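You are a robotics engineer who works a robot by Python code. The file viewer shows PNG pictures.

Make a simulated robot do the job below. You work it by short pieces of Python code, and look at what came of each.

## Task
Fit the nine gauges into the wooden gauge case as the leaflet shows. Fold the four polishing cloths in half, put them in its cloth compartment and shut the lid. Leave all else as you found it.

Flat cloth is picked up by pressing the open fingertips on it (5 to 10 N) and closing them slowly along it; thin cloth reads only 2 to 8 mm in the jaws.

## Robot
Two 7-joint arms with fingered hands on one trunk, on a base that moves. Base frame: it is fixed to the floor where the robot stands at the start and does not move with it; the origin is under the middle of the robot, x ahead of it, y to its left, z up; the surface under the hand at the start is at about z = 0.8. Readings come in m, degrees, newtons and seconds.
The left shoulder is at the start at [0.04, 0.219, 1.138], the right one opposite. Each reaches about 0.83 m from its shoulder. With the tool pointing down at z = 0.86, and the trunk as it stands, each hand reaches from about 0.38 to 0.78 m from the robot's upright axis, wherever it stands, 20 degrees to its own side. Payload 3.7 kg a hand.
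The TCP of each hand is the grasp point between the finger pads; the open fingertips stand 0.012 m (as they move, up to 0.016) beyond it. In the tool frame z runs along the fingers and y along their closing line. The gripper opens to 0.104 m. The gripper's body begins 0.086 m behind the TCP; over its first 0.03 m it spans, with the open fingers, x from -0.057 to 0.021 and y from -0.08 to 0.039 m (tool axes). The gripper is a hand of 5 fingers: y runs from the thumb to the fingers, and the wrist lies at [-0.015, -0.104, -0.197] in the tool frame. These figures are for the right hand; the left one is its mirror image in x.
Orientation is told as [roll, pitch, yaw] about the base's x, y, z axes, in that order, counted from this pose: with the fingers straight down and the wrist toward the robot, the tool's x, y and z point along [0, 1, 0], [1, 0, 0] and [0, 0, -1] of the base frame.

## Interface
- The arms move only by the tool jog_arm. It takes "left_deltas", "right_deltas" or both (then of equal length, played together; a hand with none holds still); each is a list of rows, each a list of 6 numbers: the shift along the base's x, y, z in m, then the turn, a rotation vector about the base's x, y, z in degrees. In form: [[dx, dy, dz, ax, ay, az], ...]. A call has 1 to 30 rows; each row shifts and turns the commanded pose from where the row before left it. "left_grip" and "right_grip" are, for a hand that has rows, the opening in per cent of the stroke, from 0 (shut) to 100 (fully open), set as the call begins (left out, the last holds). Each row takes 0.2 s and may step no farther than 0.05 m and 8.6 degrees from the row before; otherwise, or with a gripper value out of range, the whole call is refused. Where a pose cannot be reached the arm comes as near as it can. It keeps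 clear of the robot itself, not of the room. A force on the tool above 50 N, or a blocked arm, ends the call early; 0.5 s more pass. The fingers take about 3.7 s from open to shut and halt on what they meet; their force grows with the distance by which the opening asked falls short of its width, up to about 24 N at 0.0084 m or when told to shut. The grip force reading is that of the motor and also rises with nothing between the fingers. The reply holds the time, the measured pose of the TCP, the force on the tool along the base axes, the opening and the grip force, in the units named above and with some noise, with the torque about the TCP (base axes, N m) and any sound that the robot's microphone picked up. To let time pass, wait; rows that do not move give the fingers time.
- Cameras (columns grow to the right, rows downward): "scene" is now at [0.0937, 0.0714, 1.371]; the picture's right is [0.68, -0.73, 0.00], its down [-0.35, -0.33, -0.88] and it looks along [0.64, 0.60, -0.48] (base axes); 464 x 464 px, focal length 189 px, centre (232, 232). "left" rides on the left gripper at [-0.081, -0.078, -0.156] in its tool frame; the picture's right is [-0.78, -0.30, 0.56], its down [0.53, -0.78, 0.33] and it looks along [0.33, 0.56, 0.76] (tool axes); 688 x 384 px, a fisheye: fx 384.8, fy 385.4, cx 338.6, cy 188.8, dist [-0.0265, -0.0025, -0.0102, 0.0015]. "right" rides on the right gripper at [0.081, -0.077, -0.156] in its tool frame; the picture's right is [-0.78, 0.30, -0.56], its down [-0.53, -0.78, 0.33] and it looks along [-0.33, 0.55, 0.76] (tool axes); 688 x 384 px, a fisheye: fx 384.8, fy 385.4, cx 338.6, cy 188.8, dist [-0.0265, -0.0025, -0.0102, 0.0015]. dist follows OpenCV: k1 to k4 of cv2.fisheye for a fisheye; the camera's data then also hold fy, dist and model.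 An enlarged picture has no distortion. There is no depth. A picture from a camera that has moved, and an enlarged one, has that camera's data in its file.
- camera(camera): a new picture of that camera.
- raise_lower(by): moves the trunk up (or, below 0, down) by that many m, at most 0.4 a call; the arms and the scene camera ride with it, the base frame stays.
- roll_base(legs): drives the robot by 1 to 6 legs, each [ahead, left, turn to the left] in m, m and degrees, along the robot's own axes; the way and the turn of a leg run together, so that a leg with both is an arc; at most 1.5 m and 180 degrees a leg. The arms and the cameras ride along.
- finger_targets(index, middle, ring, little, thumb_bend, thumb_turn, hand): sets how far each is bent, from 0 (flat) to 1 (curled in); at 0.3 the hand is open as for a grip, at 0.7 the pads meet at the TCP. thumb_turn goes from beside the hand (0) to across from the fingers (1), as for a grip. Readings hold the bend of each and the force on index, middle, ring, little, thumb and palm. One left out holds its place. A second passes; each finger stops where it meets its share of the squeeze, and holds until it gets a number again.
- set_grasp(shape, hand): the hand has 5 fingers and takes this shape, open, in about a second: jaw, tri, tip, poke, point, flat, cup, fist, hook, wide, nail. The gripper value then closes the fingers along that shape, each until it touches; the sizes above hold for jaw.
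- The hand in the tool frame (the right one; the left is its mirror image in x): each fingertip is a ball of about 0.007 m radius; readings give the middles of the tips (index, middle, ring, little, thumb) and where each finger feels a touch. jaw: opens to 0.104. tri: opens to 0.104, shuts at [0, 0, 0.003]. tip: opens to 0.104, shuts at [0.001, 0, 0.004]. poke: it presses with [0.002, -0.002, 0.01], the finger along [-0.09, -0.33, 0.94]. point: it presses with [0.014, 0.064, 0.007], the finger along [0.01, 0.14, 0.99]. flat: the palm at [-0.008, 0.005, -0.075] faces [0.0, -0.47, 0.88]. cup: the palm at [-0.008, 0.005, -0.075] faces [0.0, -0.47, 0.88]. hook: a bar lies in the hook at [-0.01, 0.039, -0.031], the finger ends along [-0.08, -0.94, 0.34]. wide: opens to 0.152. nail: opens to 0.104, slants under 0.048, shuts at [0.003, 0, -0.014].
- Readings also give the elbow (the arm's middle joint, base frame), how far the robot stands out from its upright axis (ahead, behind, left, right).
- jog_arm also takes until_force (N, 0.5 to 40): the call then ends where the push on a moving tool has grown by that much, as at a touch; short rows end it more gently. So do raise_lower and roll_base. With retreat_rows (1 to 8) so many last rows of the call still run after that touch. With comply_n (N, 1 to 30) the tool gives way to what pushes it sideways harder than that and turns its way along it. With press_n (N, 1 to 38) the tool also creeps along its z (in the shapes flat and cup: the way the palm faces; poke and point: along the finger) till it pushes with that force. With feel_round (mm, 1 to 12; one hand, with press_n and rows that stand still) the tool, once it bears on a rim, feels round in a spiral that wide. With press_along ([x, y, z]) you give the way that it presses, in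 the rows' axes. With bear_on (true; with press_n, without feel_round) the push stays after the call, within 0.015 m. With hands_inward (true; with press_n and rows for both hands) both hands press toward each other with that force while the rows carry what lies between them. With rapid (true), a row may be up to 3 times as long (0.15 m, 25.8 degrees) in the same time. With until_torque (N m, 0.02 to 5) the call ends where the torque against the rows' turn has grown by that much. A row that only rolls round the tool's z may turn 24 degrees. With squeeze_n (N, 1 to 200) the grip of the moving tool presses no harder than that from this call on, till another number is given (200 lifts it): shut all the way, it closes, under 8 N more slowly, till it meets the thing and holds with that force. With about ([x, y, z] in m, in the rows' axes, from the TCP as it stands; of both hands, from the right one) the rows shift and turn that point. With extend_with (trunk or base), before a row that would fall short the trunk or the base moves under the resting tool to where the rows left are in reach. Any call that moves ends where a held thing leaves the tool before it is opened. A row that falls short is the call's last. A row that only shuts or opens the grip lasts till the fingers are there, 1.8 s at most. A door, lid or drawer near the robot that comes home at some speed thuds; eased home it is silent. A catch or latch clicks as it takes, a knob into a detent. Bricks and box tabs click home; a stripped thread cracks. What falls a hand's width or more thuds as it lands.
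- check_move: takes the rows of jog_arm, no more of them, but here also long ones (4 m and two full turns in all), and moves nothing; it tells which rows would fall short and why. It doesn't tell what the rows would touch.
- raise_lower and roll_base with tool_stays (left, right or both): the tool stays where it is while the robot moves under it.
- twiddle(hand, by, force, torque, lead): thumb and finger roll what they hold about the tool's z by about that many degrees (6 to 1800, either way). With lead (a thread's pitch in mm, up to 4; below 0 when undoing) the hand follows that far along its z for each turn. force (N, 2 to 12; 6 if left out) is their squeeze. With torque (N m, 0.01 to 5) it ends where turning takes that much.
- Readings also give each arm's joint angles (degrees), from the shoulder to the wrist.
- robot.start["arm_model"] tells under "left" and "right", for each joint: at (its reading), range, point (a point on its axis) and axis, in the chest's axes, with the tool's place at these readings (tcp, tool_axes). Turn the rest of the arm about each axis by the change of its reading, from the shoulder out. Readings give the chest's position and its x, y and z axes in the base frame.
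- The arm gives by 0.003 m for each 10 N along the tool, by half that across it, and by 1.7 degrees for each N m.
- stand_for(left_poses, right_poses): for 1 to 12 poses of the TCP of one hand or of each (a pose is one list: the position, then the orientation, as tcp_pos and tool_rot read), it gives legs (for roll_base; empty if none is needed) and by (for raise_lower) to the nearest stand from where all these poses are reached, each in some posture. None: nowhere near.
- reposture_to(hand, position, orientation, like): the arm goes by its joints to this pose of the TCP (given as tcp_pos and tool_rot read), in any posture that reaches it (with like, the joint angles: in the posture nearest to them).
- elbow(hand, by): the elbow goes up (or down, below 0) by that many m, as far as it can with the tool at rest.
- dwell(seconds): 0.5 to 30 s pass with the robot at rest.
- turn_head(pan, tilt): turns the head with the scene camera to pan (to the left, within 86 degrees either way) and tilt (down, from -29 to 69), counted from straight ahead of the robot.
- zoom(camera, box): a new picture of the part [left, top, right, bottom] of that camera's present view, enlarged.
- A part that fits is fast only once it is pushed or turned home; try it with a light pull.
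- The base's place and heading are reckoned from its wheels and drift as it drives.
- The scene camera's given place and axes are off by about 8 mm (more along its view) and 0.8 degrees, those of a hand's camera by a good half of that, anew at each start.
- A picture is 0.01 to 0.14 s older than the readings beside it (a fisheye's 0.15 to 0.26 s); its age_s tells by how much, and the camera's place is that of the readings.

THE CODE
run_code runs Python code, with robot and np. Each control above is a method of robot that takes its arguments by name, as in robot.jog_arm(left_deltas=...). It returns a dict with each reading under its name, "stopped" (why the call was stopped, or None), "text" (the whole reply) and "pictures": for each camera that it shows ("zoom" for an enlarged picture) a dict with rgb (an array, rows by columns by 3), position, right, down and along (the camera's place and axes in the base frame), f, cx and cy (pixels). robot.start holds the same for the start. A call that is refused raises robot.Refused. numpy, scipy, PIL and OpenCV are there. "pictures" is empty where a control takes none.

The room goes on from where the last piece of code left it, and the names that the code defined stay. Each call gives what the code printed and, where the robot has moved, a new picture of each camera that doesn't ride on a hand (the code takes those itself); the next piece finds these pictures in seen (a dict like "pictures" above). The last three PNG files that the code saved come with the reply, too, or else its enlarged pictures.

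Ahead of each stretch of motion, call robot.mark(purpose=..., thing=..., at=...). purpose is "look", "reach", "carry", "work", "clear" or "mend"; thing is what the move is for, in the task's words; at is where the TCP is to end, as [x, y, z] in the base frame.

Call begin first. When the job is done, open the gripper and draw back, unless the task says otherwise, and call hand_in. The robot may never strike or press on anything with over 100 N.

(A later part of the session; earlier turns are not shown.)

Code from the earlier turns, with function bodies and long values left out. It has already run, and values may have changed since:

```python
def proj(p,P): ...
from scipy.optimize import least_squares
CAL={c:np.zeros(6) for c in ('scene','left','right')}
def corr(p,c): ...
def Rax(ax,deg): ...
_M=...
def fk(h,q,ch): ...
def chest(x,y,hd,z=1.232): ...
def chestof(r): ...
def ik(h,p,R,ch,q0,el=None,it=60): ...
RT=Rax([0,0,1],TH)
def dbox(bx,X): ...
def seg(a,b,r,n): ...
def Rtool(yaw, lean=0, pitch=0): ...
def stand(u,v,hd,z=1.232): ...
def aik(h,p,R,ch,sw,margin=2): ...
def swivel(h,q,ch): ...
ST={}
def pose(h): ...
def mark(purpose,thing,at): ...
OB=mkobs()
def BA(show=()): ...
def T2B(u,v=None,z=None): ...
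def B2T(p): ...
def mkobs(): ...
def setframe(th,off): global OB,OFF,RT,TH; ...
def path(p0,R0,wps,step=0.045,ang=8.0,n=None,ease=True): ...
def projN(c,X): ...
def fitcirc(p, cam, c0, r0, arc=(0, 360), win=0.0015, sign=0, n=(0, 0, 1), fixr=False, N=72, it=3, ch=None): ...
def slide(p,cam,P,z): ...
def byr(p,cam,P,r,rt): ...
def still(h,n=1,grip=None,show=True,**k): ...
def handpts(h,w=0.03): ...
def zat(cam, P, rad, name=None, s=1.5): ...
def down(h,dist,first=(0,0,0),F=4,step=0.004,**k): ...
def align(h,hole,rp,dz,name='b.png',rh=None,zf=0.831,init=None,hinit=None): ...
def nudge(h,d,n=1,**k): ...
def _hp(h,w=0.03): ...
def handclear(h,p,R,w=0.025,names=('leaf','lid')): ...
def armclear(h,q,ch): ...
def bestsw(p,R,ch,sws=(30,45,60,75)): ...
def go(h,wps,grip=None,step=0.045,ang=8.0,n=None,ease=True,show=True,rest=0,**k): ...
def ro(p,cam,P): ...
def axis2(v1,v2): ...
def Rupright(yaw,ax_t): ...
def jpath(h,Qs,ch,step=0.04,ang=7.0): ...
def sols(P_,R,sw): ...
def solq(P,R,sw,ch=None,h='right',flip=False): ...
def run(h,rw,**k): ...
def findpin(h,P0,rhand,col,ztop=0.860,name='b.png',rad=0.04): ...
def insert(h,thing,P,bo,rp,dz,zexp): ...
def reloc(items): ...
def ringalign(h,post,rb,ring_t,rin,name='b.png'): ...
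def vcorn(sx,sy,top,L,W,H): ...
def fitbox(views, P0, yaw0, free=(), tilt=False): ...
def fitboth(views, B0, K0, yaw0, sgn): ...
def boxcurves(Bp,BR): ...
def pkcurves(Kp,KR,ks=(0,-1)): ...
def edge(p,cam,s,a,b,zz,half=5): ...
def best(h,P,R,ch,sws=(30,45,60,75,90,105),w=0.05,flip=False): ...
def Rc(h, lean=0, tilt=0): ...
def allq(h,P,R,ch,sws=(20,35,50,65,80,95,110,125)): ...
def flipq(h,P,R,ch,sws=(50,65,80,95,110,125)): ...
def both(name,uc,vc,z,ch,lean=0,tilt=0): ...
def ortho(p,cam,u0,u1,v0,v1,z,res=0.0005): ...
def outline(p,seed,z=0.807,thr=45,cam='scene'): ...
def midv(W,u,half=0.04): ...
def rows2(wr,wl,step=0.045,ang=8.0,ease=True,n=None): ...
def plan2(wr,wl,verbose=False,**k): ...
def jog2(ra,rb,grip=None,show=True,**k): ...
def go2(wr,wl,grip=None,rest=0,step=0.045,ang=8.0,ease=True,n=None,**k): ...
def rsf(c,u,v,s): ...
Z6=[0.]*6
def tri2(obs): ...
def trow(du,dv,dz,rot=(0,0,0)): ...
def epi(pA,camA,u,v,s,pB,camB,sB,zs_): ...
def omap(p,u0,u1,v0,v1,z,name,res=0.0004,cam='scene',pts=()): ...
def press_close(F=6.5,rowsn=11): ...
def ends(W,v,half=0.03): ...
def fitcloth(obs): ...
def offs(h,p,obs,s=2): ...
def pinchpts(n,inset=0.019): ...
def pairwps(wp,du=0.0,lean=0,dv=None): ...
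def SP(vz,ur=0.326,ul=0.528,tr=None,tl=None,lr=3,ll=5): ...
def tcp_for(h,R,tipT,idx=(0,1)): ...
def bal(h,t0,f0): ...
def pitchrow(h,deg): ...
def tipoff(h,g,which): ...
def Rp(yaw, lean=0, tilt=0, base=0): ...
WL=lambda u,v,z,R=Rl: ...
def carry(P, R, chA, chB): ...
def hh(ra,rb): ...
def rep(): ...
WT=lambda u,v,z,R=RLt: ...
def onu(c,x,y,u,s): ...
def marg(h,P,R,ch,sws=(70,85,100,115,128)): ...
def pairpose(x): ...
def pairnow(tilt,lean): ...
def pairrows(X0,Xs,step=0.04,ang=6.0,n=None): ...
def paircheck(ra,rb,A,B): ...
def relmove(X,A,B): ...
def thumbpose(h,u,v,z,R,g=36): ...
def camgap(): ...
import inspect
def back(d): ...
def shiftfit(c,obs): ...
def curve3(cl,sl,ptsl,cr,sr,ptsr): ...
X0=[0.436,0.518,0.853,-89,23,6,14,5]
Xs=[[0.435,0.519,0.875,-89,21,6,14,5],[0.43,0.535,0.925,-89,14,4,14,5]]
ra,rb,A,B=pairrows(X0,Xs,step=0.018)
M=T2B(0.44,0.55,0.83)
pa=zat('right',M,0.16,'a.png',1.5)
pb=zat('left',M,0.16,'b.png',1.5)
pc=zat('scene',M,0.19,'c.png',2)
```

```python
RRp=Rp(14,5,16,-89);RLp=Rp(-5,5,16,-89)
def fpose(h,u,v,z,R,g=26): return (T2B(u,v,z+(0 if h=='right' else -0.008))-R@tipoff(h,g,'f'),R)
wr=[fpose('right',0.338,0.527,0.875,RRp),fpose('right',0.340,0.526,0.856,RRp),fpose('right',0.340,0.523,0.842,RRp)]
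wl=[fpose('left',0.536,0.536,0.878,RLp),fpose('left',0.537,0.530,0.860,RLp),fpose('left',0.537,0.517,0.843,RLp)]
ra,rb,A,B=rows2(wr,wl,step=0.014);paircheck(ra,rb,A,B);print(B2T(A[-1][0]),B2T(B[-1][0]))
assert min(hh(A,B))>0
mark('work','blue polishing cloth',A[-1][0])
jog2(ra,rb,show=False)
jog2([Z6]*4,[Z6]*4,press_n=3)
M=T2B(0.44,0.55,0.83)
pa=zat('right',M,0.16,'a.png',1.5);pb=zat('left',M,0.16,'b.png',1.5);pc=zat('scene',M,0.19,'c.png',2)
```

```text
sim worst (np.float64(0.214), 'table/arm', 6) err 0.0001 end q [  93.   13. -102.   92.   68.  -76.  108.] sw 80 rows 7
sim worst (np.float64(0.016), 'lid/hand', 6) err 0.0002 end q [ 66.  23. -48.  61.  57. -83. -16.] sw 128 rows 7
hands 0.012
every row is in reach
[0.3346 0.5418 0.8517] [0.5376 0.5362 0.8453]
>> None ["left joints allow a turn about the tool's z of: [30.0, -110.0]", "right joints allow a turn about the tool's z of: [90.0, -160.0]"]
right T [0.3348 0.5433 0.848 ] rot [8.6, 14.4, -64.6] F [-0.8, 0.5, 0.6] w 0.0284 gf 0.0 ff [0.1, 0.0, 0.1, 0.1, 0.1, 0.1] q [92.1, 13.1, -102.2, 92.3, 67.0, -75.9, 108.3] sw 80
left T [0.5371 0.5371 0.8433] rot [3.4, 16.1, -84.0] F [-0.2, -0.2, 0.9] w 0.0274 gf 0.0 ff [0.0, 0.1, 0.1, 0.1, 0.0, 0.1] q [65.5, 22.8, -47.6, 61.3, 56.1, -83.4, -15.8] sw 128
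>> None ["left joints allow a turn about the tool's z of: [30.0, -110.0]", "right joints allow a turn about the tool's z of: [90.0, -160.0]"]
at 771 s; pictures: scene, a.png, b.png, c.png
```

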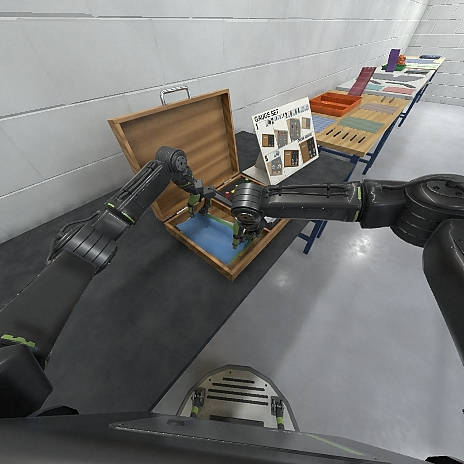

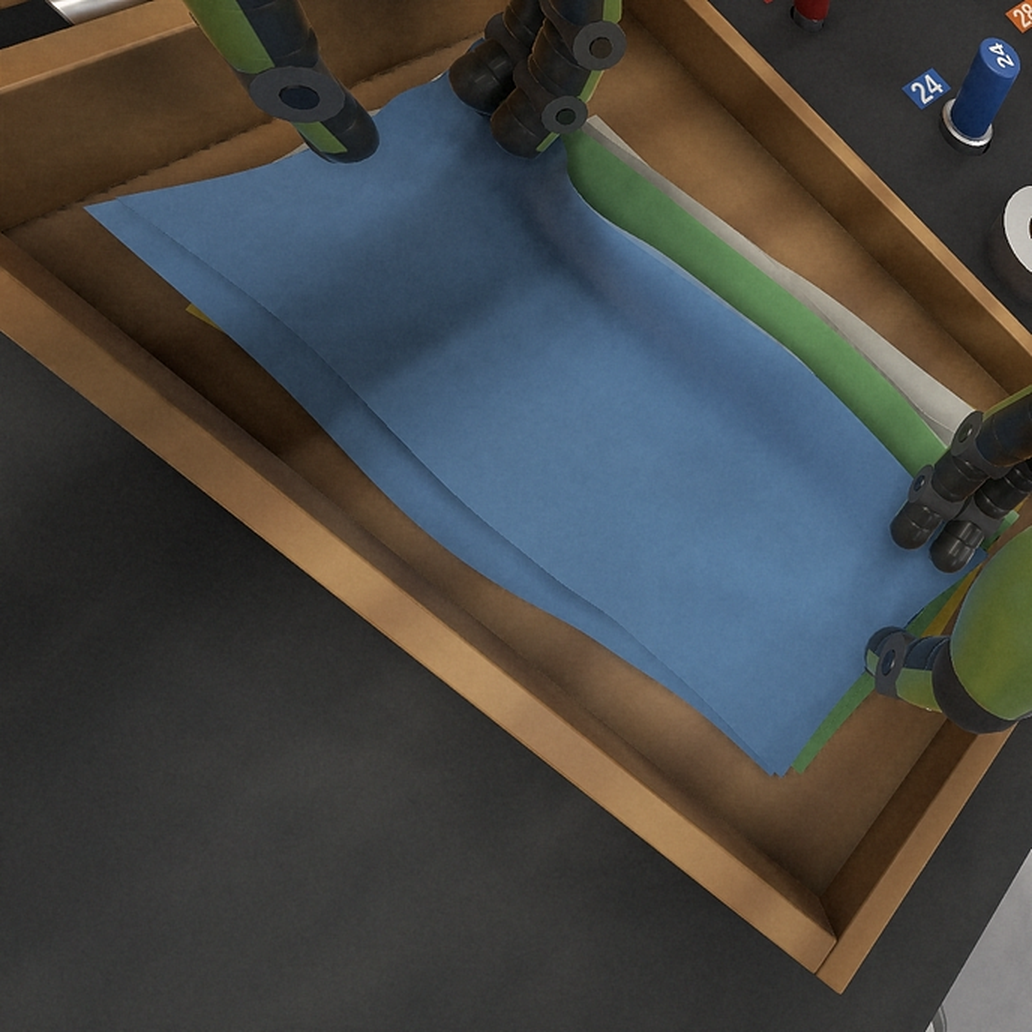

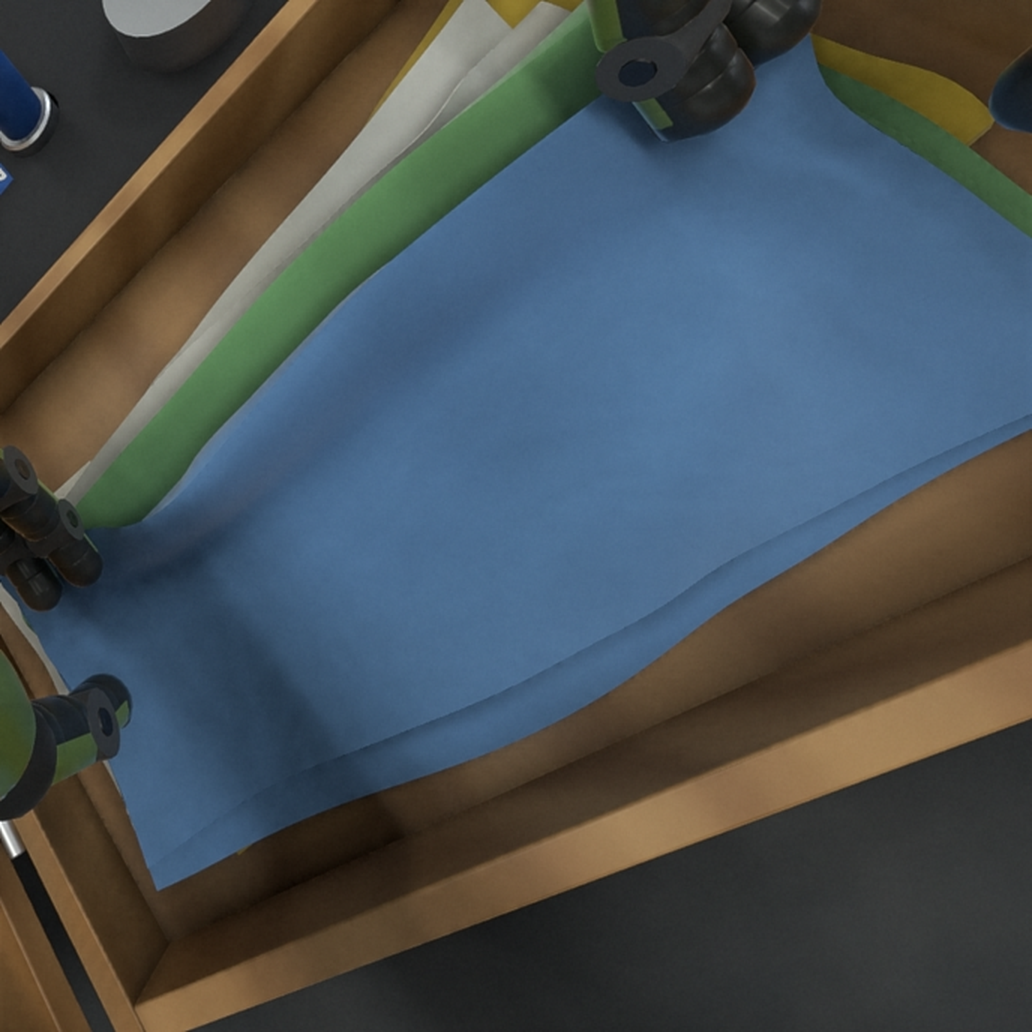

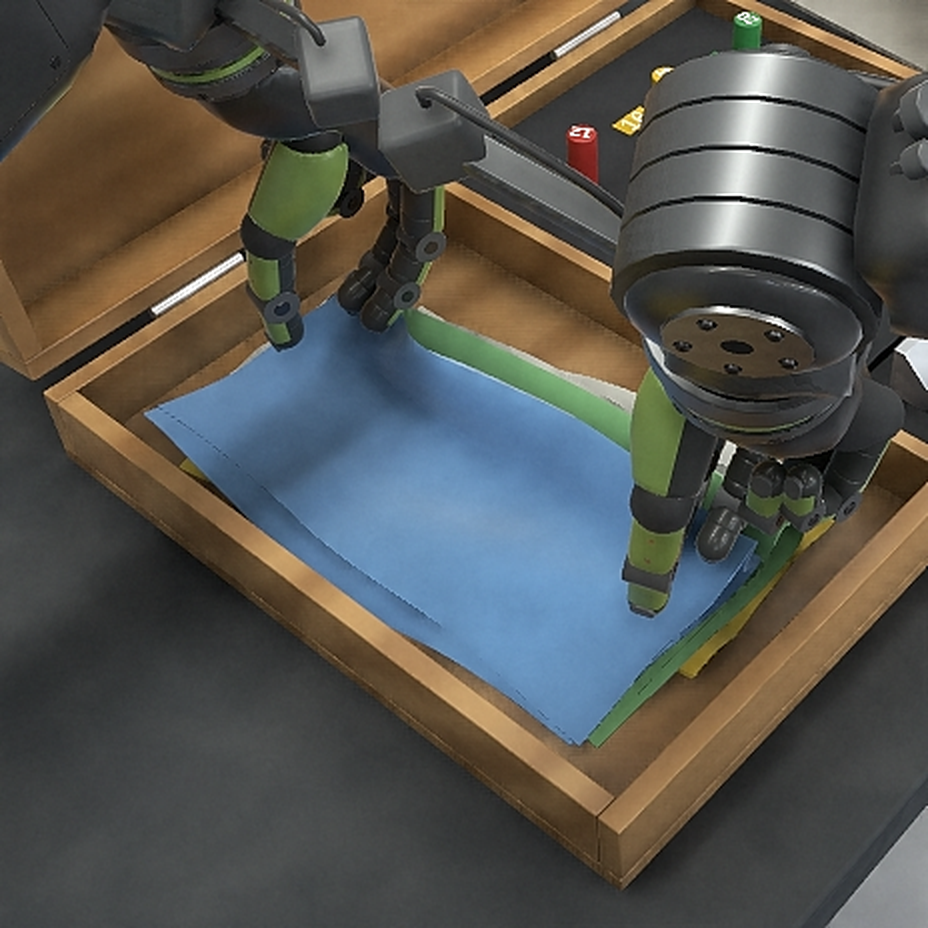

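```python
jog2([trow(0,-0.002,-0.004)]*3+[Z6]*3,[trow(0,-0.002,-0.004)]*3+[Z6]*3,press_n=3)
pa=zat('right',M,0.16,'a.png',1.5);pb=zat('left',M,0.16,'b.png',1.5);pc=zat('scene',M,0.19,'c.png',2)
```

```text
right T [0.3356 0.5382 0.8312] rot [8.6, 14.3, -64.6] F [-0.8, 0.2, 1.5] w 0.0284 gf 0.1 ff [0.0, 0.0, 0.1, 0.1, 0.1, 0.0] q [90.2, 13.0, -103.0, 90.8, 65.3, -74.4, 107.9] sw 80
left T [0.5371 0.5305 0.8323] rot [3.4, 16.1, -84.0] F [-0.4, -0.2, 0.8] w 0.0274 gf 0.1 ff [0.0, 0.0, 0.1, 0.0, 0.0, 0.0] q [65.3, 21.4, -48.0, 58.5, 55.5, -81.6, -16.9] sw 128
>> None ["left joints allow a turn about the tool's z of: [30.0, -110.0]", "right joints allow a turn about the tool's z of: [90.0, -160.0]"]
at 773 s; pictures: scene, a.png, b.png, c.png
```

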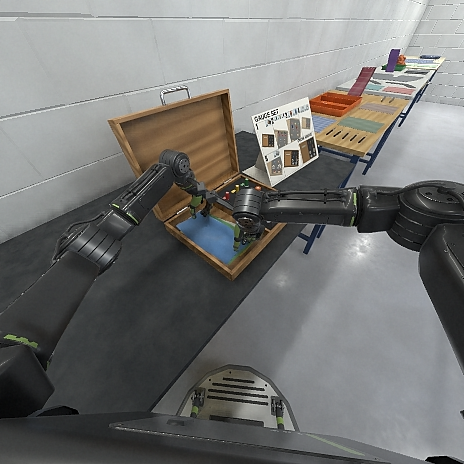

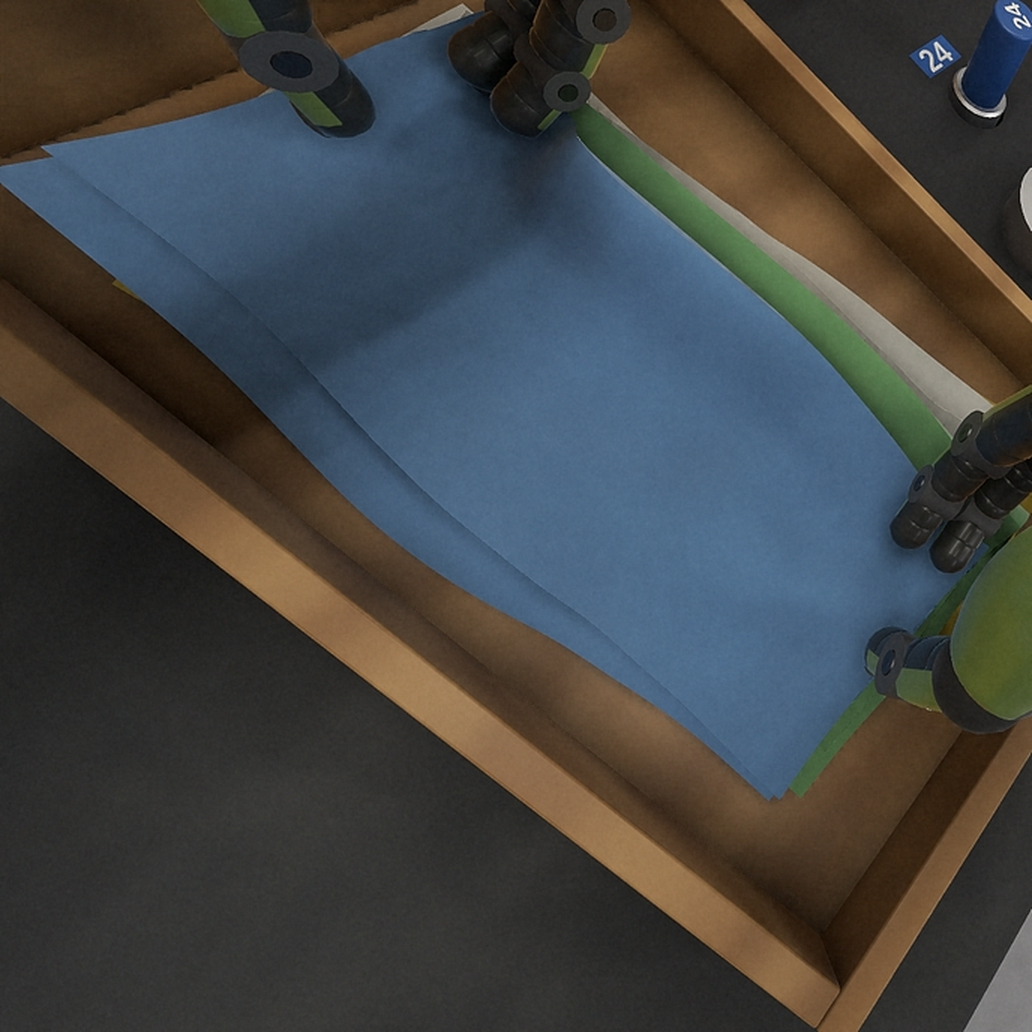

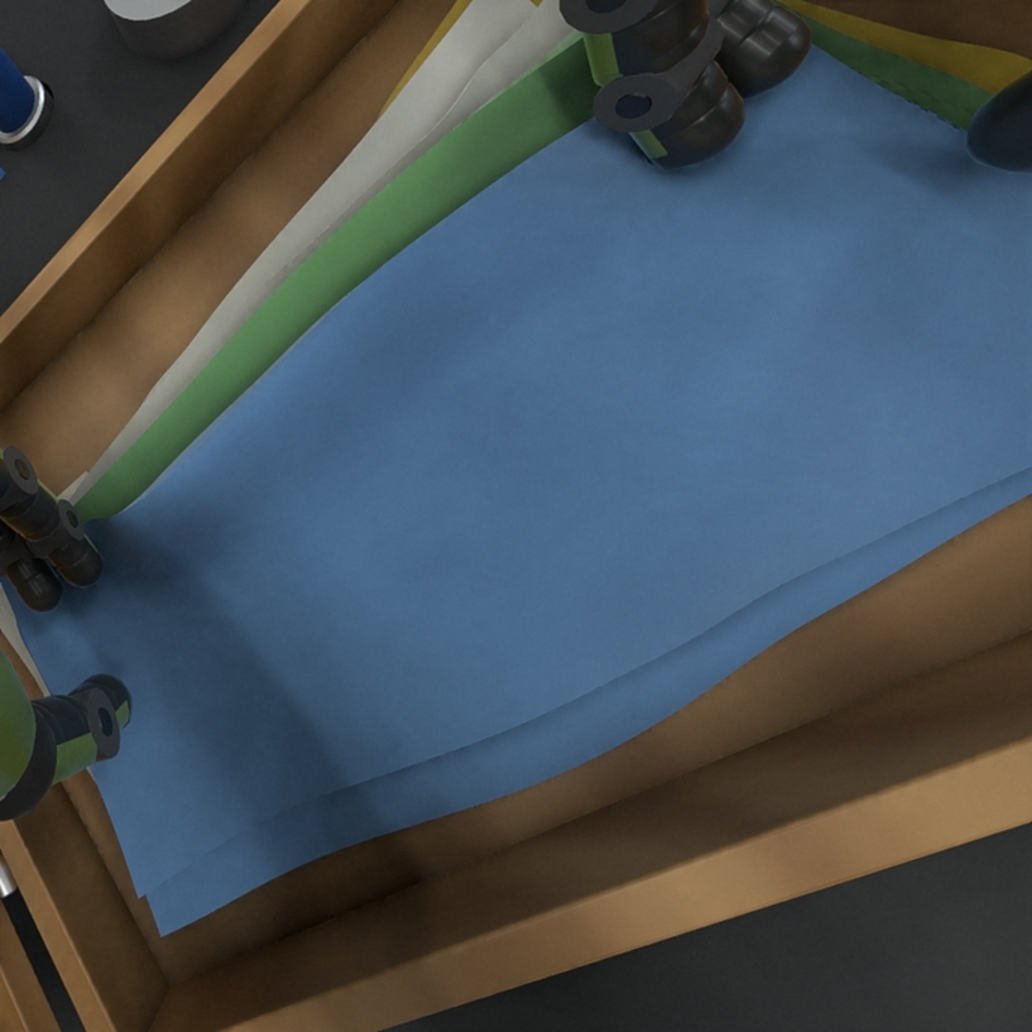

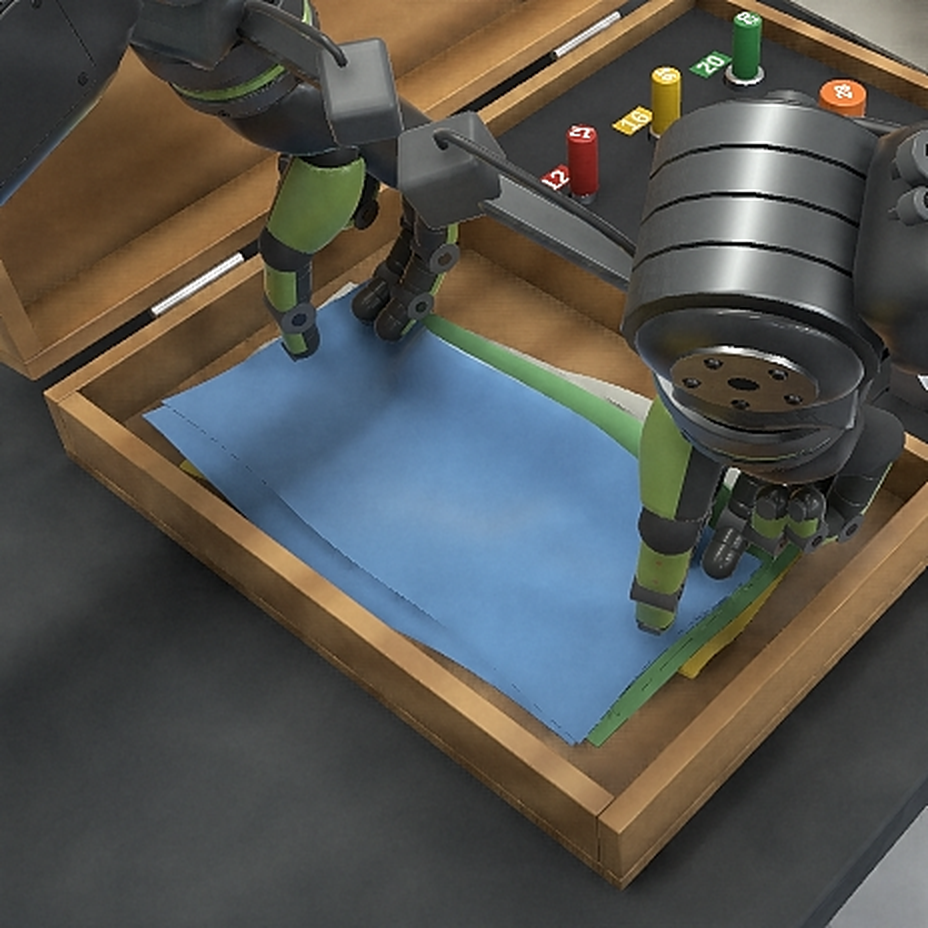

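```python
jog2([trow(0,0.0005,-0.0007)]*2+[Z6]*3,[trow(0,0.001,-0.003)]*2+[Z6]*3,press_n=4)
pa=zat('right',M,0.16,'a.png',1.5)
ph=zat('scene',T2B(0.68,0.43,1.18),0.09,'b.png',2)
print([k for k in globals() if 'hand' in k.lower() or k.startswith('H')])
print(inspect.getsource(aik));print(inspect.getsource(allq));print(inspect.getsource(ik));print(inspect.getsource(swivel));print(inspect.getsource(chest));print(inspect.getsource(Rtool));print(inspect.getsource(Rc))
```

```text
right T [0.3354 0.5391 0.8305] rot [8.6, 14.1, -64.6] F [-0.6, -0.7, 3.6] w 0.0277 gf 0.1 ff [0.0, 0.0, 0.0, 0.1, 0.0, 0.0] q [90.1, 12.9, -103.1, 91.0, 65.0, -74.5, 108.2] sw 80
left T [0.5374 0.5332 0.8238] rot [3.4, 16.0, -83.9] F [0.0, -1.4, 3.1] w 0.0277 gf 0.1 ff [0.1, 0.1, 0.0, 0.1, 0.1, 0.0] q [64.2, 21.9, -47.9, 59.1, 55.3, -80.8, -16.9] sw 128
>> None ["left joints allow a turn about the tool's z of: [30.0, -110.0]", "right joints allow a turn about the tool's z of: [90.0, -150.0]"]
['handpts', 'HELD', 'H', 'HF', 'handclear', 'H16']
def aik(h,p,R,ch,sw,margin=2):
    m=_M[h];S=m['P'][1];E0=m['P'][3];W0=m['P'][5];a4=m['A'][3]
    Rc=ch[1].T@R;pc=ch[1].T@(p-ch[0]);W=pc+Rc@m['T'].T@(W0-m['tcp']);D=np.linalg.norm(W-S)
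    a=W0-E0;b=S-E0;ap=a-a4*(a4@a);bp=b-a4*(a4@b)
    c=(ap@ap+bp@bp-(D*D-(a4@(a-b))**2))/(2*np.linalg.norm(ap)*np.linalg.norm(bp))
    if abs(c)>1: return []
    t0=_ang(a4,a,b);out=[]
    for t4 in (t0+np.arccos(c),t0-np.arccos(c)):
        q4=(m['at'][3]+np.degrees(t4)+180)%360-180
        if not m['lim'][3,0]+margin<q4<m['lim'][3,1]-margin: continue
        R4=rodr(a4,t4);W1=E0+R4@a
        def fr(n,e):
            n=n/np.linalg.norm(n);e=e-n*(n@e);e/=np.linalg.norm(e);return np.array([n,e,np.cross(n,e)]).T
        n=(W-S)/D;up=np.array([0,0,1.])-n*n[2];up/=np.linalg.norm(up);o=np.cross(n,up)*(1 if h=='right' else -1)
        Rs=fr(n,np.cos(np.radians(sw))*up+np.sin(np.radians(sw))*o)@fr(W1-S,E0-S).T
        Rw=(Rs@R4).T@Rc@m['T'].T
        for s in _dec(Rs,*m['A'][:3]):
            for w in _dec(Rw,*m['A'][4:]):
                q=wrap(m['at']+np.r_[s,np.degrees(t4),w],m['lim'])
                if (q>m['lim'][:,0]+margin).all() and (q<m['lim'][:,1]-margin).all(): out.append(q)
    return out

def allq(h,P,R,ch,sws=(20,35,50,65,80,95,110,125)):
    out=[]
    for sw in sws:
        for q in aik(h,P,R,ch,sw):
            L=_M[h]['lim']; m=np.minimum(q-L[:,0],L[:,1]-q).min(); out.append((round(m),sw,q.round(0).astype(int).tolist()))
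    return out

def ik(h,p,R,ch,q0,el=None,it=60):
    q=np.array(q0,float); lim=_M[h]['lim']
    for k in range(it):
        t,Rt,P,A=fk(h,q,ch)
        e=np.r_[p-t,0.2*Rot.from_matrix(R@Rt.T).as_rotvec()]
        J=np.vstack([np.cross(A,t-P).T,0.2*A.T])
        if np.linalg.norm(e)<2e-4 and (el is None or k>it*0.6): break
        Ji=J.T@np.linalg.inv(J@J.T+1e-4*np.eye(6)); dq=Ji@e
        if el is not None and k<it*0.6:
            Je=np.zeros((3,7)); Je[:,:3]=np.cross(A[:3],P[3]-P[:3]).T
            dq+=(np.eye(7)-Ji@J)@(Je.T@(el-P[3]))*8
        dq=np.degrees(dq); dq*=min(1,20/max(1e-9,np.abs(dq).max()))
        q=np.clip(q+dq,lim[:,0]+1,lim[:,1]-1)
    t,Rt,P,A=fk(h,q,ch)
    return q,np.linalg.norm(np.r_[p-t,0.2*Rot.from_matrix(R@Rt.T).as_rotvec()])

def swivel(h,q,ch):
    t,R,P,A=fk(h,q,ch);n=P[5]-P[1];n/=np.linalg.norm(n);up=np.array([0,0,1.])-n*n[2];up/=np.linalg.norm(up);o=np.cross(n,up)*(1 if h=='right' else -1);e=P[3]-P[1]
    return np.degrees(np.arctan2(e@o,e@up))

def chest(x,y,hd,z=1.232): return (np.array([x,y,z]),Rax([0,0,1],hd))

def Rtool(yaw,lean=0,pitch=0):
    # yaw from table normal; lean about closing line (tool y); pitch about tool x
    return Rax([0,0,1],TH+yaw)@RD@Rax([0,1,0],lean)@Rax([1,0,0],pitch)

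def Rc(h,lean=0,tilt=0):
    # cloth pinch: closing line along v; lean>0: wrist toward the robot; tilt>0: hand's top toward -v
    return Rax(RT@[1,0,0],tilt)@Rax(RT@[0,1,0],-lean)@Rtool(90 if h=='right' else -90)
at 774 s; pictures: scene, a.png, b.png
```

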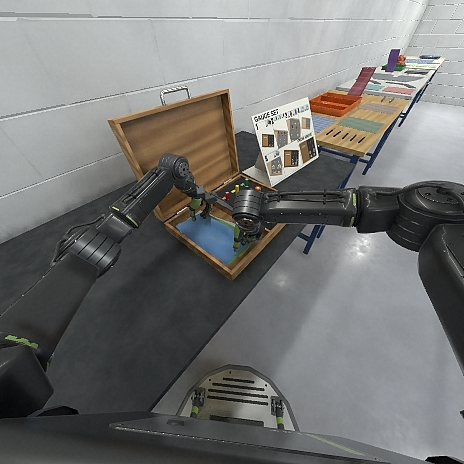

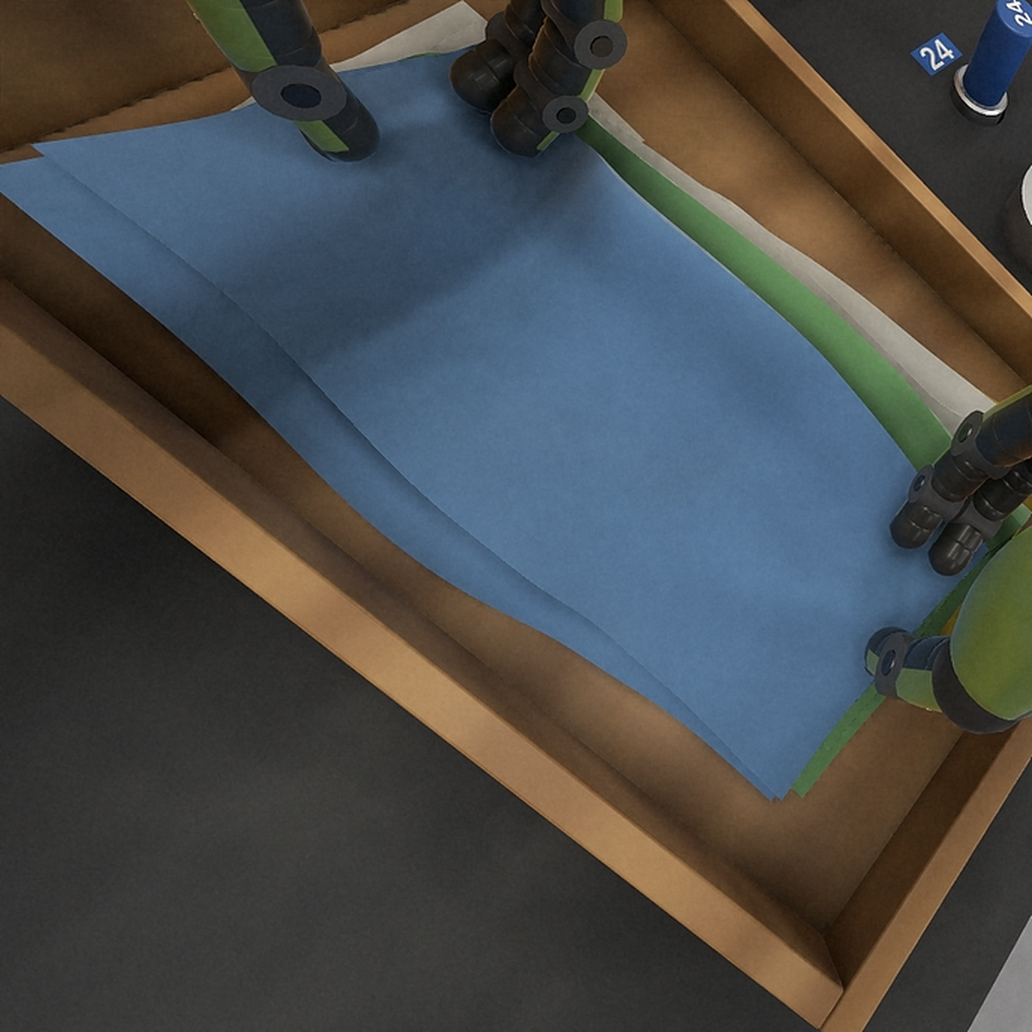

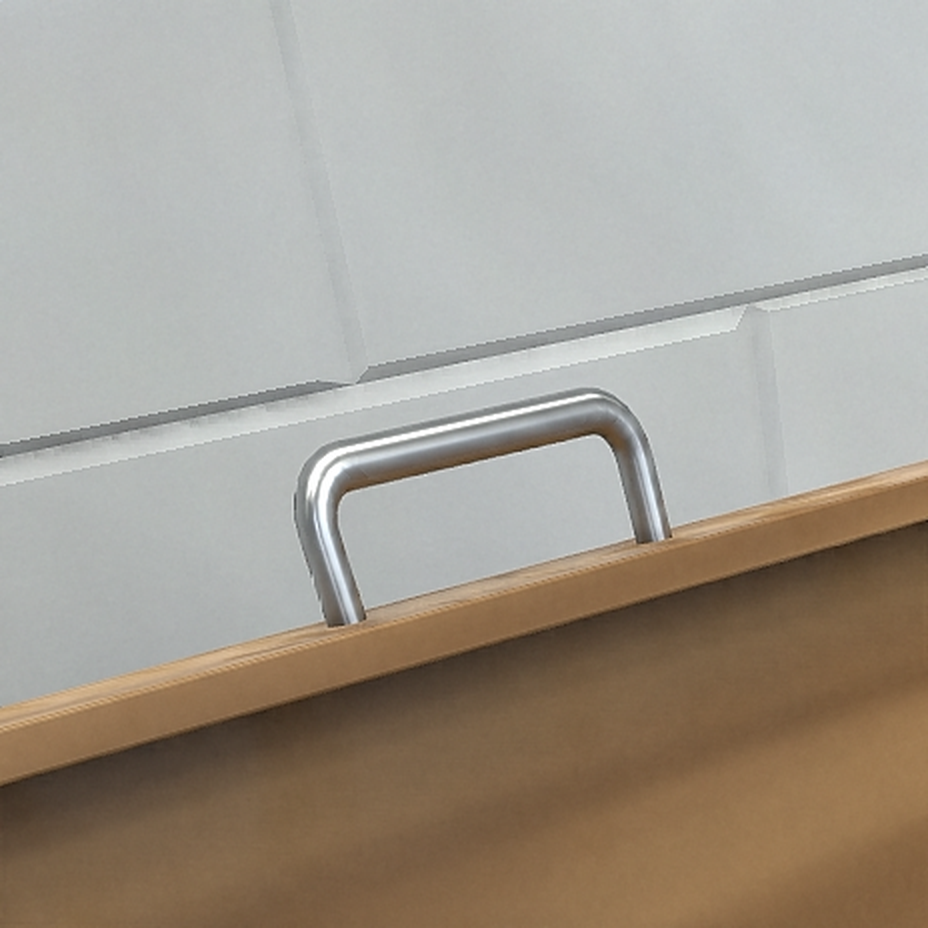

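```python
c=corr(ph,CAL['scene'])
def f(x):
    ub,zb,w,u0,z0=x;r=[]
    for P,(a,b) in (((ub,0.4305+w,zb),(311,474)),((ub,0.4305-w,zb),(624,406)),((u0,0.4305+w,z0),(346,623)),((u0,0.4305-w,z0),(654,539))):
        r+=list((np.array(proj(c,T2B(*P)))+.5)*2-[a,b])
    return r
o=least_squares(f,[0.68,1.2,0.045,0.675,1.16]);print(o.x,o.fun.round(1))
d=np.linalg.norm(T2B(o.x[0],0.43,o.x[1])-c['position']);print('bar dia',45/2/c['f']*d,'leg',36/2/c['f']*d)
HG=np.array([0.597,0.845]);rv=o.x[:2]-HG;print(np.linalg.norm(rv),np.degrees(np.arctan2(rv[1],-rv[0])),np.degrees(np.arctan2(1.163-0.845,-(0.652-0.597))))
ch=chestof(ST);print(ch[0],ST['trunk travel left (down, up)'],[B2T(fk(h,np.array(ST[h+'_joint angles']),ch)[2][1]) for h in ('right','left')])
for h in ('left',):
    m=_M[h];print(np.linalg.norm(m['P'][3]-m['P'][1]),np.linalg.norm(m['P'][5]-m['P'][3]),m['T'].T@(m['P'][5]-m['tcp']))
```

```text
[0.6756 1.1876 0.0489 0.6733 1.1584] [-2.1  2.4  2.  -2.3  2.5 -1.  -2.4  0.8]
bar dia 0.014408090688241771 leg 0.011526472550593416
0.35147700256315734 102.91641344918001 99.81257222830054
[-0.1083  0.9452  1.1143] [-0.35, 0.121] [array([-0.1321,  0.7699,  1.1144]), array([0.2259, 1.0228, 1.1152])]
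0.31782894770615217 0.29343541026944925 [ 0.015  -0.1045 -0.1973]
at 774 s; pictures: none, as the robot has not moved
```

```python
import time,itertools
RH=0.3515;TH_O=102.9;TH_C=3.1
def barpos(th,v=0.4305,r=RH): return T2B(HG[0]-r*np.cos(np.radians(th)),v,HG[1]+r*np.sin(np.radians(th)))
def Rlid(phi,lam): return Rax(RT@[0,1,0],-phi)@Rtool(0,lam)
print((RT.T@Rlid(30,20)).round(2))
def lidpose(th,po,pc,lo,lc,v=0.4305):
    s=(TH_O-th)/(TH_O-TH_C);return barpos(th,v),Rlid(po+(pc-po)*s,lo+(lc-lo)*s)
t=time.time();res=[]
for h in ('left','right'):
  lams=(-30,-15,0,15,30)
  for u in (0.03,-0.05,-0.13):
    for v in np.arange(0.35,0.96,0.1):
      for hd in (-70,-55,-40,-25,-10):
        ch_=stand(u,v,hd,1.2);S=ch_[0]+ch_[1]@_M[h]['P'][1]
        for lo,lc in ((l,l) for l in lams):
            ps=[lidpose(th,20,55,lo,lc) for th in (TH_O,70,35,TH_C)]
            off=np.array([0.015 if h=='left' else -0.015,-0.1045,-0.1973])
            D=[np.linalg.norm(p+R@off-S) for p,R in ps]
            if max(D)>0.595 or min(D)<0.26: continue
            W=[ch_[1].T@(p+R@off-ch_[0]) for p,R in ps]
            if min(np.hypot(w[0],max(abs(w[1])-0.1,0)) for w in W)<0.25: continue
            m=[marg(h,p,R,ch_,sws=(55,70,85,100,115,128)) for p,R in ps]
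            mm=min(x[0] for x in m)
            if mm>5: res.append((mm,h,u,round(v,2),hd,lo,[x[1] for x in m],round(max(D),3),round(min(D),3)))
print(time.time()-t,len(res))
for r in sorted(res,key=lambda r:np.hypot(r[2]-0.023,r[3]-0.934)+abs(r[4]+55)*0.004-r[0]*0.004)[:25]: print(r)
```

```text
[[-0.17  0.87  0.47]
 [ 0.94 -0.    0.34]
 [ 0.3   0.5  -0.81]]
1.7609026432037354 2
(6, 'left', -0.13, np.float64(0.85), -70, -30, [100, 85, 128, 128], np.float64(0.564), np.float64(0.363))
(6, 'left', -0.13, np.float64(0.75), -55, -30, [100, 85, 128, 128], np.float64(0.552), np.float64(0.323))
at 774 s; pictures: none, as the robot has not moved
```

```python
print(_M['left']['lim'],_M['right']['lim'])
def branchmarg(h,ps,ch_,sws=(25,40,55,70,85,100,115,128)):
    L=_M[h]['lim'];layers=[]
    for p,R in ps:
        Q=[(q,sw) for sw in sws for q in aik(h,p,R,ch_,sw)]
        if not Q: return None
        layers.append(Q)
    mg=lambda q:np.minimum(q-L[:,0],L[:,1]-q).min()
    best=[(mg(q),[(q,sw)]) for q,sw in layers[0]]
    for Q in layers[1:]:
        nb=[]
        for q,sw in Q:
            c=[(min(m,mg(q)),pth+[(q,sw)]) for m,pth in best if np.abs(pth[-1][0]-q).max()<45]
            if c: nb.append(max(c,key=lambda x:x[0]))
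        best=nb
        if not best: return None
    return max(best,key=lambda x:x[0])
t=time.time();res=[]
for h in ('left','right'):
  off=np.array([0.015 if h=='left' else -0.015,-0.1045,-0.1973])
  for u in (0.03,-0.05,-0.13):
    for v in np.arange(0.15,0.96,0.1):
      for hd in (-70,-50,-30,-10,10):
       for zc in (1.12,1.22):
        ch_=stand(u,v,hd,zc);S=ch_[0]+ch_[1]@_M[h]['P'][1]
        for lo in (-25,0,25):
            ps=[lidpose(th,20,55,lo,lo) for th in np.linspace(TH_O,TH_C,7)]
            D=[np.linalg.norm(p+R@off-S) for p,R in ps]
            if max(D)>0.595 or min(D)<0.24: continue
            W=[ch_[1].T@(p+R@off-ch_[0]) for p,R in ps]
            if min(np.hypot(w[0],max(abs(w[1])-0.1,0)) for w in W)<0.23: continue
            b=branchmarg(h,ps,ch_)
            if b: res.append((round(b[0]),h,u,round(v,2),hd,zc,lo,[x[1] for x in b[1]],b[1][0][0].round().astype(int).tolist(),b[1][-1][0].round().astype(int).tolist()))
print(time.time()-t,len(res))
for r in sorted(res,key=lambda r:-r[0])[:14]: print(r)
print()
for r in sorted(res,key=lambda r:np.hypot(r[2]-0.023,r[3]-0.934)+abs(r[4]+55)*0.004-r[0]*0.006)[:14]: print(r)
```

```text
[[ -66.  170.]
 [ -23.  147.]
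 [-147.  147.]
 [   2.  144.]
 [-164.  164.]
 [-115.  115.]
 [-172.  172.]] [[ -66.  170.]
 [ -23.  147.]
 [-147.  147.]
 [   2.  144.]
 [-164.  164.]
 [-115.  115.]
 [-172.  172.]]
4.875221014022827 16
(22, 'right', 0.03, np.float64(0.95), -10, 1.22, 0, [115, 128, 128, 128, 128, 128, 128], [93, 41, -65, 43, 83, -54, -13], [-32, 15, 47, 92, 132, -55, -103])
(21, 'right', 0.03, np.float64(0.85), -10, 1.22, 25, [115, 128, 115, 128, 115, 115, 115], [89, 41, -63, 47, 103, -55, -9], [-37, 22, 34, 93, 142, -64, -98])
(18, 'right', 0.03, np.float64(0.85), 10, 1.22, 25, [85, 115, 128, 128, 128, 128, 115], [-37, 105, 40, 71, 131, -40, -9], [-42, 2, 62, 89, 138, -80, -95])
(15, 'right', 0.03, np.float64(0.95), 10, 1.22, 0, [85, 128, 128, 128, 128, 128, 115], [-30, 106, 34, 68, 106, -41, -5], [-44, 3, 66, 88, 143, -64, -109])
(11, 'right', 0.03, np.float64(0.95), 10, 1.22, 25, [85, 115, 128, 128, 128, 115, 115], [-55, 108, 55, 42, 147, -56, -32], [-41, 20, 64, 66, 144, -87, -97])
(8, 'right', -0.05, np.float64(0.95), 10, 1.22, 0, [70, 100, 115, 128, 115, 115, 115], [-58, 123, 47, 36, 133, -40, -25], [-42, 11, 55, 90, 148, -50, -113])
(7, 'left', -0.13, np.float64(0.15), -30, 1.22, -25, [85, 115, 128, 128, 115, 128, 115], [-42, 104, 43, 57, 122, -37, 1], [-43, -11, 55, 105, 139, -54, -102])
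(7, 'right', 0.03, np.float64(0.95), -10, 1.22, -25, [115, 128, 128, 128, 128, 100, 70], [87, 42, -61, 62, 44, -58, 5], [-57, 45, 10, 105, 63, 46, -30])
(5, 'left', -0.13, np.float64(0.75), -50, 1.22, -25, [85, 85, 70, 100, 128, 128, 128], [103, 37, -99, 49, 53, -51, 80], [32, 12, -86, 85, -57, -108, 116])
(5, 'right', -0.05, np.float64(0.75), 10, 1.22, 25, [70, 70, 115, 128, 115, 128, 115], [-53, 123, 46, 63, 139, -29, -3], [-44, -1, 43, 106, 137, -57, -100])
(5, 'right', -0.05, np.float64(0.95), 10, 1.12, -25, [70, 70, 128, 128, 128, 115, 100], [-46, 130, 43, 45, 92, -44, 0], [-60, 9, 48, 121, 32, 16, 0])
(4, 'right', -0.05, np.float64(0.85), 10, 1.22, 25, [70, 100, 115, 115, 115, 100, 100], [-60, 123, 48, 41, 157, -44, -27], [-49, 19, 42, 90, 158, -60, -108])
(4, 'right', -0.05, np.float64(0.95), 10, 1.22, -25, [55, 85, 128, 115, 115, 100, 85], [-45, 128, 25, 58, 85, -29, 20], [-58, 19, 31, 103, 46, 36, -17])
(3, 'left', -0.05, np.float64(0.85), -50, 1.22, -25, [70, 55, 85, 115, 128, 128, 115], [107, 21, -112, 44, 58, -54, 93], [44, -13, -101, 55, -36, -111, 126])

(22, 'right', 0.03, np.float64(0.95), -10, 1.22, 0, [115, 128, 128, 128, 128, 128, 128], [93, 41, -65, 43, 83, -54, -13], [-32, 15, 47, 92, 132, -55, -103])
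(3, 'left', -0.05, np.float64(0.85), -50, 1.22, -25, [70, 55, 85, 115, 128, 128, 115], [107, 21, -112, 44, 58, -54, 93], [44, -13, -101, 55, -36, -111, 126])
(3, 'left', -0.05, np.float64(0.95), -70, 1.22, -25, [70, 70, 100, 128, 128, 128, 85], [109, 35, -117, 41, 58, -56, 94], [57, -10, -114, 40, -2, -110, 140])
(21, 'right', 0.03, np.float64(0.85), -10, 1.22, 25, [115, 128, 115, 128, 115, 115, 115], [89, 41, -63, 47, 103, -55, -9], [-37, 22, 34, 93, 142, -64, -98])
(7, 'right', 0.03, np.float64(0.95), -10, 1.22, -25, [115, 128, 128, 128, 128, 100, 70], [87, 42, -61, 62, 44, -58, 5], [-57, 45, 10, 105, 63, 46, -30])
(15, 'right', 0.03, np.float64(0.95), 10, 1.22, 0, [85, 128, 128, 128, 128, 128, 115], [-30, 106, 34, 68, 106, -41, -5], [-44, 3, 66, 88, 143, -64, -109])
(11, 'right', 0.03, np.float64(0.95), 10, 1.22, 25, [85, 115, 128, 128, 128, 115, 115], [-55, 108, 55, 42, 147, -56, -32], [-41, 20, 64, 66, 144, -87, -97])
(3, 'left', -0.13, np.float64(0.85), -70, 1.22, -25, [85, 85, 85, 100, 128, 128, 128], [108, 53, -105, 50, 50, -54, 84], [31, 16, -71, 78, -54, -109, 117])
(5, 'left', -0.13, np.float64(0.75), -50, 1.22, -25, [85, 85, 70, 100, 128, 128, 128], [103, 37, -99, 49, 53, -51, 80], [32, 12, -86, 85, -57, -108, 116])
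(18, 'right', 0.03, np.float64(0.85), 10, 1.22, 25, [85, 115, 128, 128, 128, 128, 115], [-37, 105, 40, 71, 131, -40, -9], [-42, 2, 62, 89, 138, -80, -95])
(8, 'right', -0.05, np.float64(0.95), 10, 1.22, 0, [70, 100, 115, 128, 115, 115, 115], [-58, 123, 47, 36, 133, -40, -25], [-42, 11, 55, 90, 148, -50, -113])
(5, 'right', -0.05, np.float64(0.95), 10, 1.12, -25, [70, 70, 128, 128, 128, 115, 100], [-46, 130, 43, 45, 92, -44, 0], [-60, 9, 48, 121, 32, 16, 0])
(4, 'right', -0.05, np.float64(0.95), 10, 1.22, -25, [55, 85, 128, 115, 115, 100, 85], [-45, 128, 25, 58, 85, -29, 20], [-58, 19, 31, 103, 46, 36, -17])
(4, 'right', -0.05, np.float64(0.85), 10, 1.22, 25, [70, 100, 115, 115, 115, 100, 100], [-60, 123, 48, 41, 157, -44, -27], [-49, 19, 42, 90, 158, -60, -108])
at 774 s; pictures: none, as the robot has not moved
```

```python
def lidbox(th):
    a=np.radians(th-TH_C);rad=RT@np.array([-np.cos(a),0,np.sin(a)]);nor=RT@np.array([np.sin(a),0,np.cos(a)]);side=RT@np.array([0,1.,0])
    return (T2B(HG[0],0.4305,HG[1])+rad*0.161+nor*0.021,np.array([side,rad,nor]),np.array([0.2175,0.161,0.022]))
CASE=(T2B(0.436,0.4305,0.824),np.array([RT@[1,0,0],RT@[0,1,0],[0,0,1.]]),np.array([0.161,0.2175,0.02]))
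print(lidbox(TH_O)[0],OB['lid'][0])
def armclear(h,q,ch_,th):
    t,R,P,A=fk(h,q,ch_);S=seg(P[1],P[3],0.06,8)+seg(P[3],P[5],0.05,12);Xa=np.array([s[0] for s in S]);ra=np.array([s[1] for s in S])
    return min((dbox(b,Xa)-ra).min() for b in (lidbox(th),CASE,OB['table'],OB['leaf']))
def torso(h,q,ch_):
    t,R,P,A=fk(h,q,ch_);S=seg(P[3],P[5],0.05,6)+seg(P[5],t,0.05,3);X=(np.array([s[0] for s in S])-ch_[0])@ch_[1]
    return (np.hypot(np.maximum(np.abs(X[:,0]-0.02)-0.04,0),np.maximum(np.abs(X[:,1])-0.07,0))-0.05-0.1).min()
def evalx(h,x,rev=False,n=7):
    u,v,hd,zc,po,pc,lo,lc=x;ch_=stand(u,v,hd,zc);S=ch_[0]+ch_[1]@_M[h]['P'][1];off=np.array([0.015 if h=='left' else -0.015,-0.1045,-0.1973])
    ths=np.linspace(TH_O,TH_C,n);ps=[lidpose(th,po,pc,lo,lc) for th in ths]
    if rev: ps=[(p,R@Rax([0,0,1],180)) for p,R in ps]
    D=[np.linalg.norm(p+R@off-S) for p,R in ps]
    if max(D)>0.592 or min(D)<0.24: return None
    b=branchmarg(h,ps,ch_,sws=(55,70,85,100,115,128))
    if not b: return None
    Q=np.array([z[0] for z in b[1]])
    return dict(m=b[0],Q=Q,sw=[z[1] for z in b[1]],cl=min(armclear(h,q,ch_,th) for q,th in zip(Q,ths)),to=min(torso(h,q,ch_) for q in Q),trav=np.abs(np.diff(Q,axis=0)).sum(),j6=np.abs(Q[:,5]).min())
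rng=np.random.default_rng(0);t=time.time();RES=[]
while time.time()-t<50:
    h=('left','right')[rng.integers(2)];rev=bool(rng.integers(2))
    x=[rng.uniform(-0.25,0.06),rng.uniform(0.55,1.0),rng.uniform(-75,10),rng.uniform(1.11,1.23),rng.uniform(0,25),rng.uniform(50,75),rng.uniform(-30,30),rng.uniform(-30,30)]
    e=evalx(h,x,rev)
    if e and e['cl']>0.02 and e['to']>0.02 and e['m']>8: RES.append((h,rev,np.round(x,2),e))
print(len(RES))
for h in ('left','right'):
  for rev in (False,True):
    L=[r for r in RES if r[0]==h and r[1]==rev]
    for r in sorted(L,key=lambda r:-r[3]['m']+r[3]['trav']*0.03)[:5]:
        e=r[3];print(h,rev,r[2].tolist(),round(e['m']),round(e['cl'],2),round(e['to'],2),round(e['trav']),round(e['j6']),e['sw'],e['Q'][0].round().astype(int),e['Q'][-1].round().astype(int))
```

```text
[0.5901 0.5644 1.0001] [0.5917 0.5649 1.002 ]
56
left True [0.04, 0.73, -67.0, 1.21, 20.51, 70.66, -20.99, -0.27] 17 0.14 0.1 474 71 [85, 85, 70, 55, 55, 55, 70] [ 125   55 -116   51  127  -98 -125] [  85   -5 -122   95   76  -93   -8]
left True [0.05, 0.69, -65.77, 1.2, 19.01, 71.9, -26.18, 24.95] 17 0.1 0.11 517 78 [85, 85, 85, 55, 55, 55, 70] [ 135   61 -125   60  133  -95 -127] [  85   -6 -120   86   94  -96   -1]
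left True [0.04, 0.71, -65.51, 1.19, 18.0, 57.24, -21.61, 4.48] 13 0.12 0.11 444 70 [85, 85, 70, 55, 55, 55, 55] [ 128   54 -118   49  131 -102 -126] [ 102   -3 -127  105   93  -71   -8]
left True [0.03, 0.6, -42.82, 1.17, 22.87, 51.62, -25.62, 5.53] 14 0.13 0.02 510 68 [70, 70, 55, 55, 55, 55, 70] [ 124   32 -121   38  143 -101 -142] [  96   -5 -115  116   84  -80  -12]
left True [0.06, 0.75, -68.06, 1.16, 22.56, 74.52, -20.7, -2.47] 13 0.11 0.11 477 79 [70, 85, 70, 55, 55, 55, 70] [ 134   45 -134   44  140  -98 -128] [  90   -7 -117   94   79  -99  -11]
right False [0.05, 0.95, -0.27, 1.2, 13.24, 53.33, -5.53, 27.92] 20 0.13 0.17 638 42 [70, 85, 128, 128, 128, 128, 115] [-46 126  42  58 115 -44  -7] [-39  27  55  72 144 -84 -91]
right False [0.04, 0.87, -1.48, 1.16, 21.7, 70.69, 18.78, 29.7] 16 0.11 0.11 525 40 [70, 100, 115, 128, 128, 128, 128] [-47 127  43  58 148 -40 -17] [-32  13  56  85 145 -88 -93]
right False [-0.0, 0.92, 4.94, 1.2, 16.43, 60.8, -3.23, 18.07] 18 0.14 0.11 601 41 [70, 100, 128, 128, 128, 128, 128] [-48 125  42  54 116 -41  -5] [-33  12  62  82 138 -77 -96]
right False [0.03, 0.98, 1.72, 1.19, 20.68, 59.97, 1.94, 11.13] 16 0.15 0.13 565 41 [70, 100, 128, 128, 128, 128, 128] [-50 124  42  47 137 -41 -25] [-33  17  64  78 138 -76 -97]
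right False [0.05, 0.92, 1.74, 1.16, 9.83, 54.31, 8.04, 16.95] 16 0.15 0.14 591 57 [70, 100, 128, 128, 128, 128, 115] [-46 129  42  45 135 -57 -15] [-46  14  62  93 142 -70 -91]
at 774 s; pictures: none, as the robot has not moved
```

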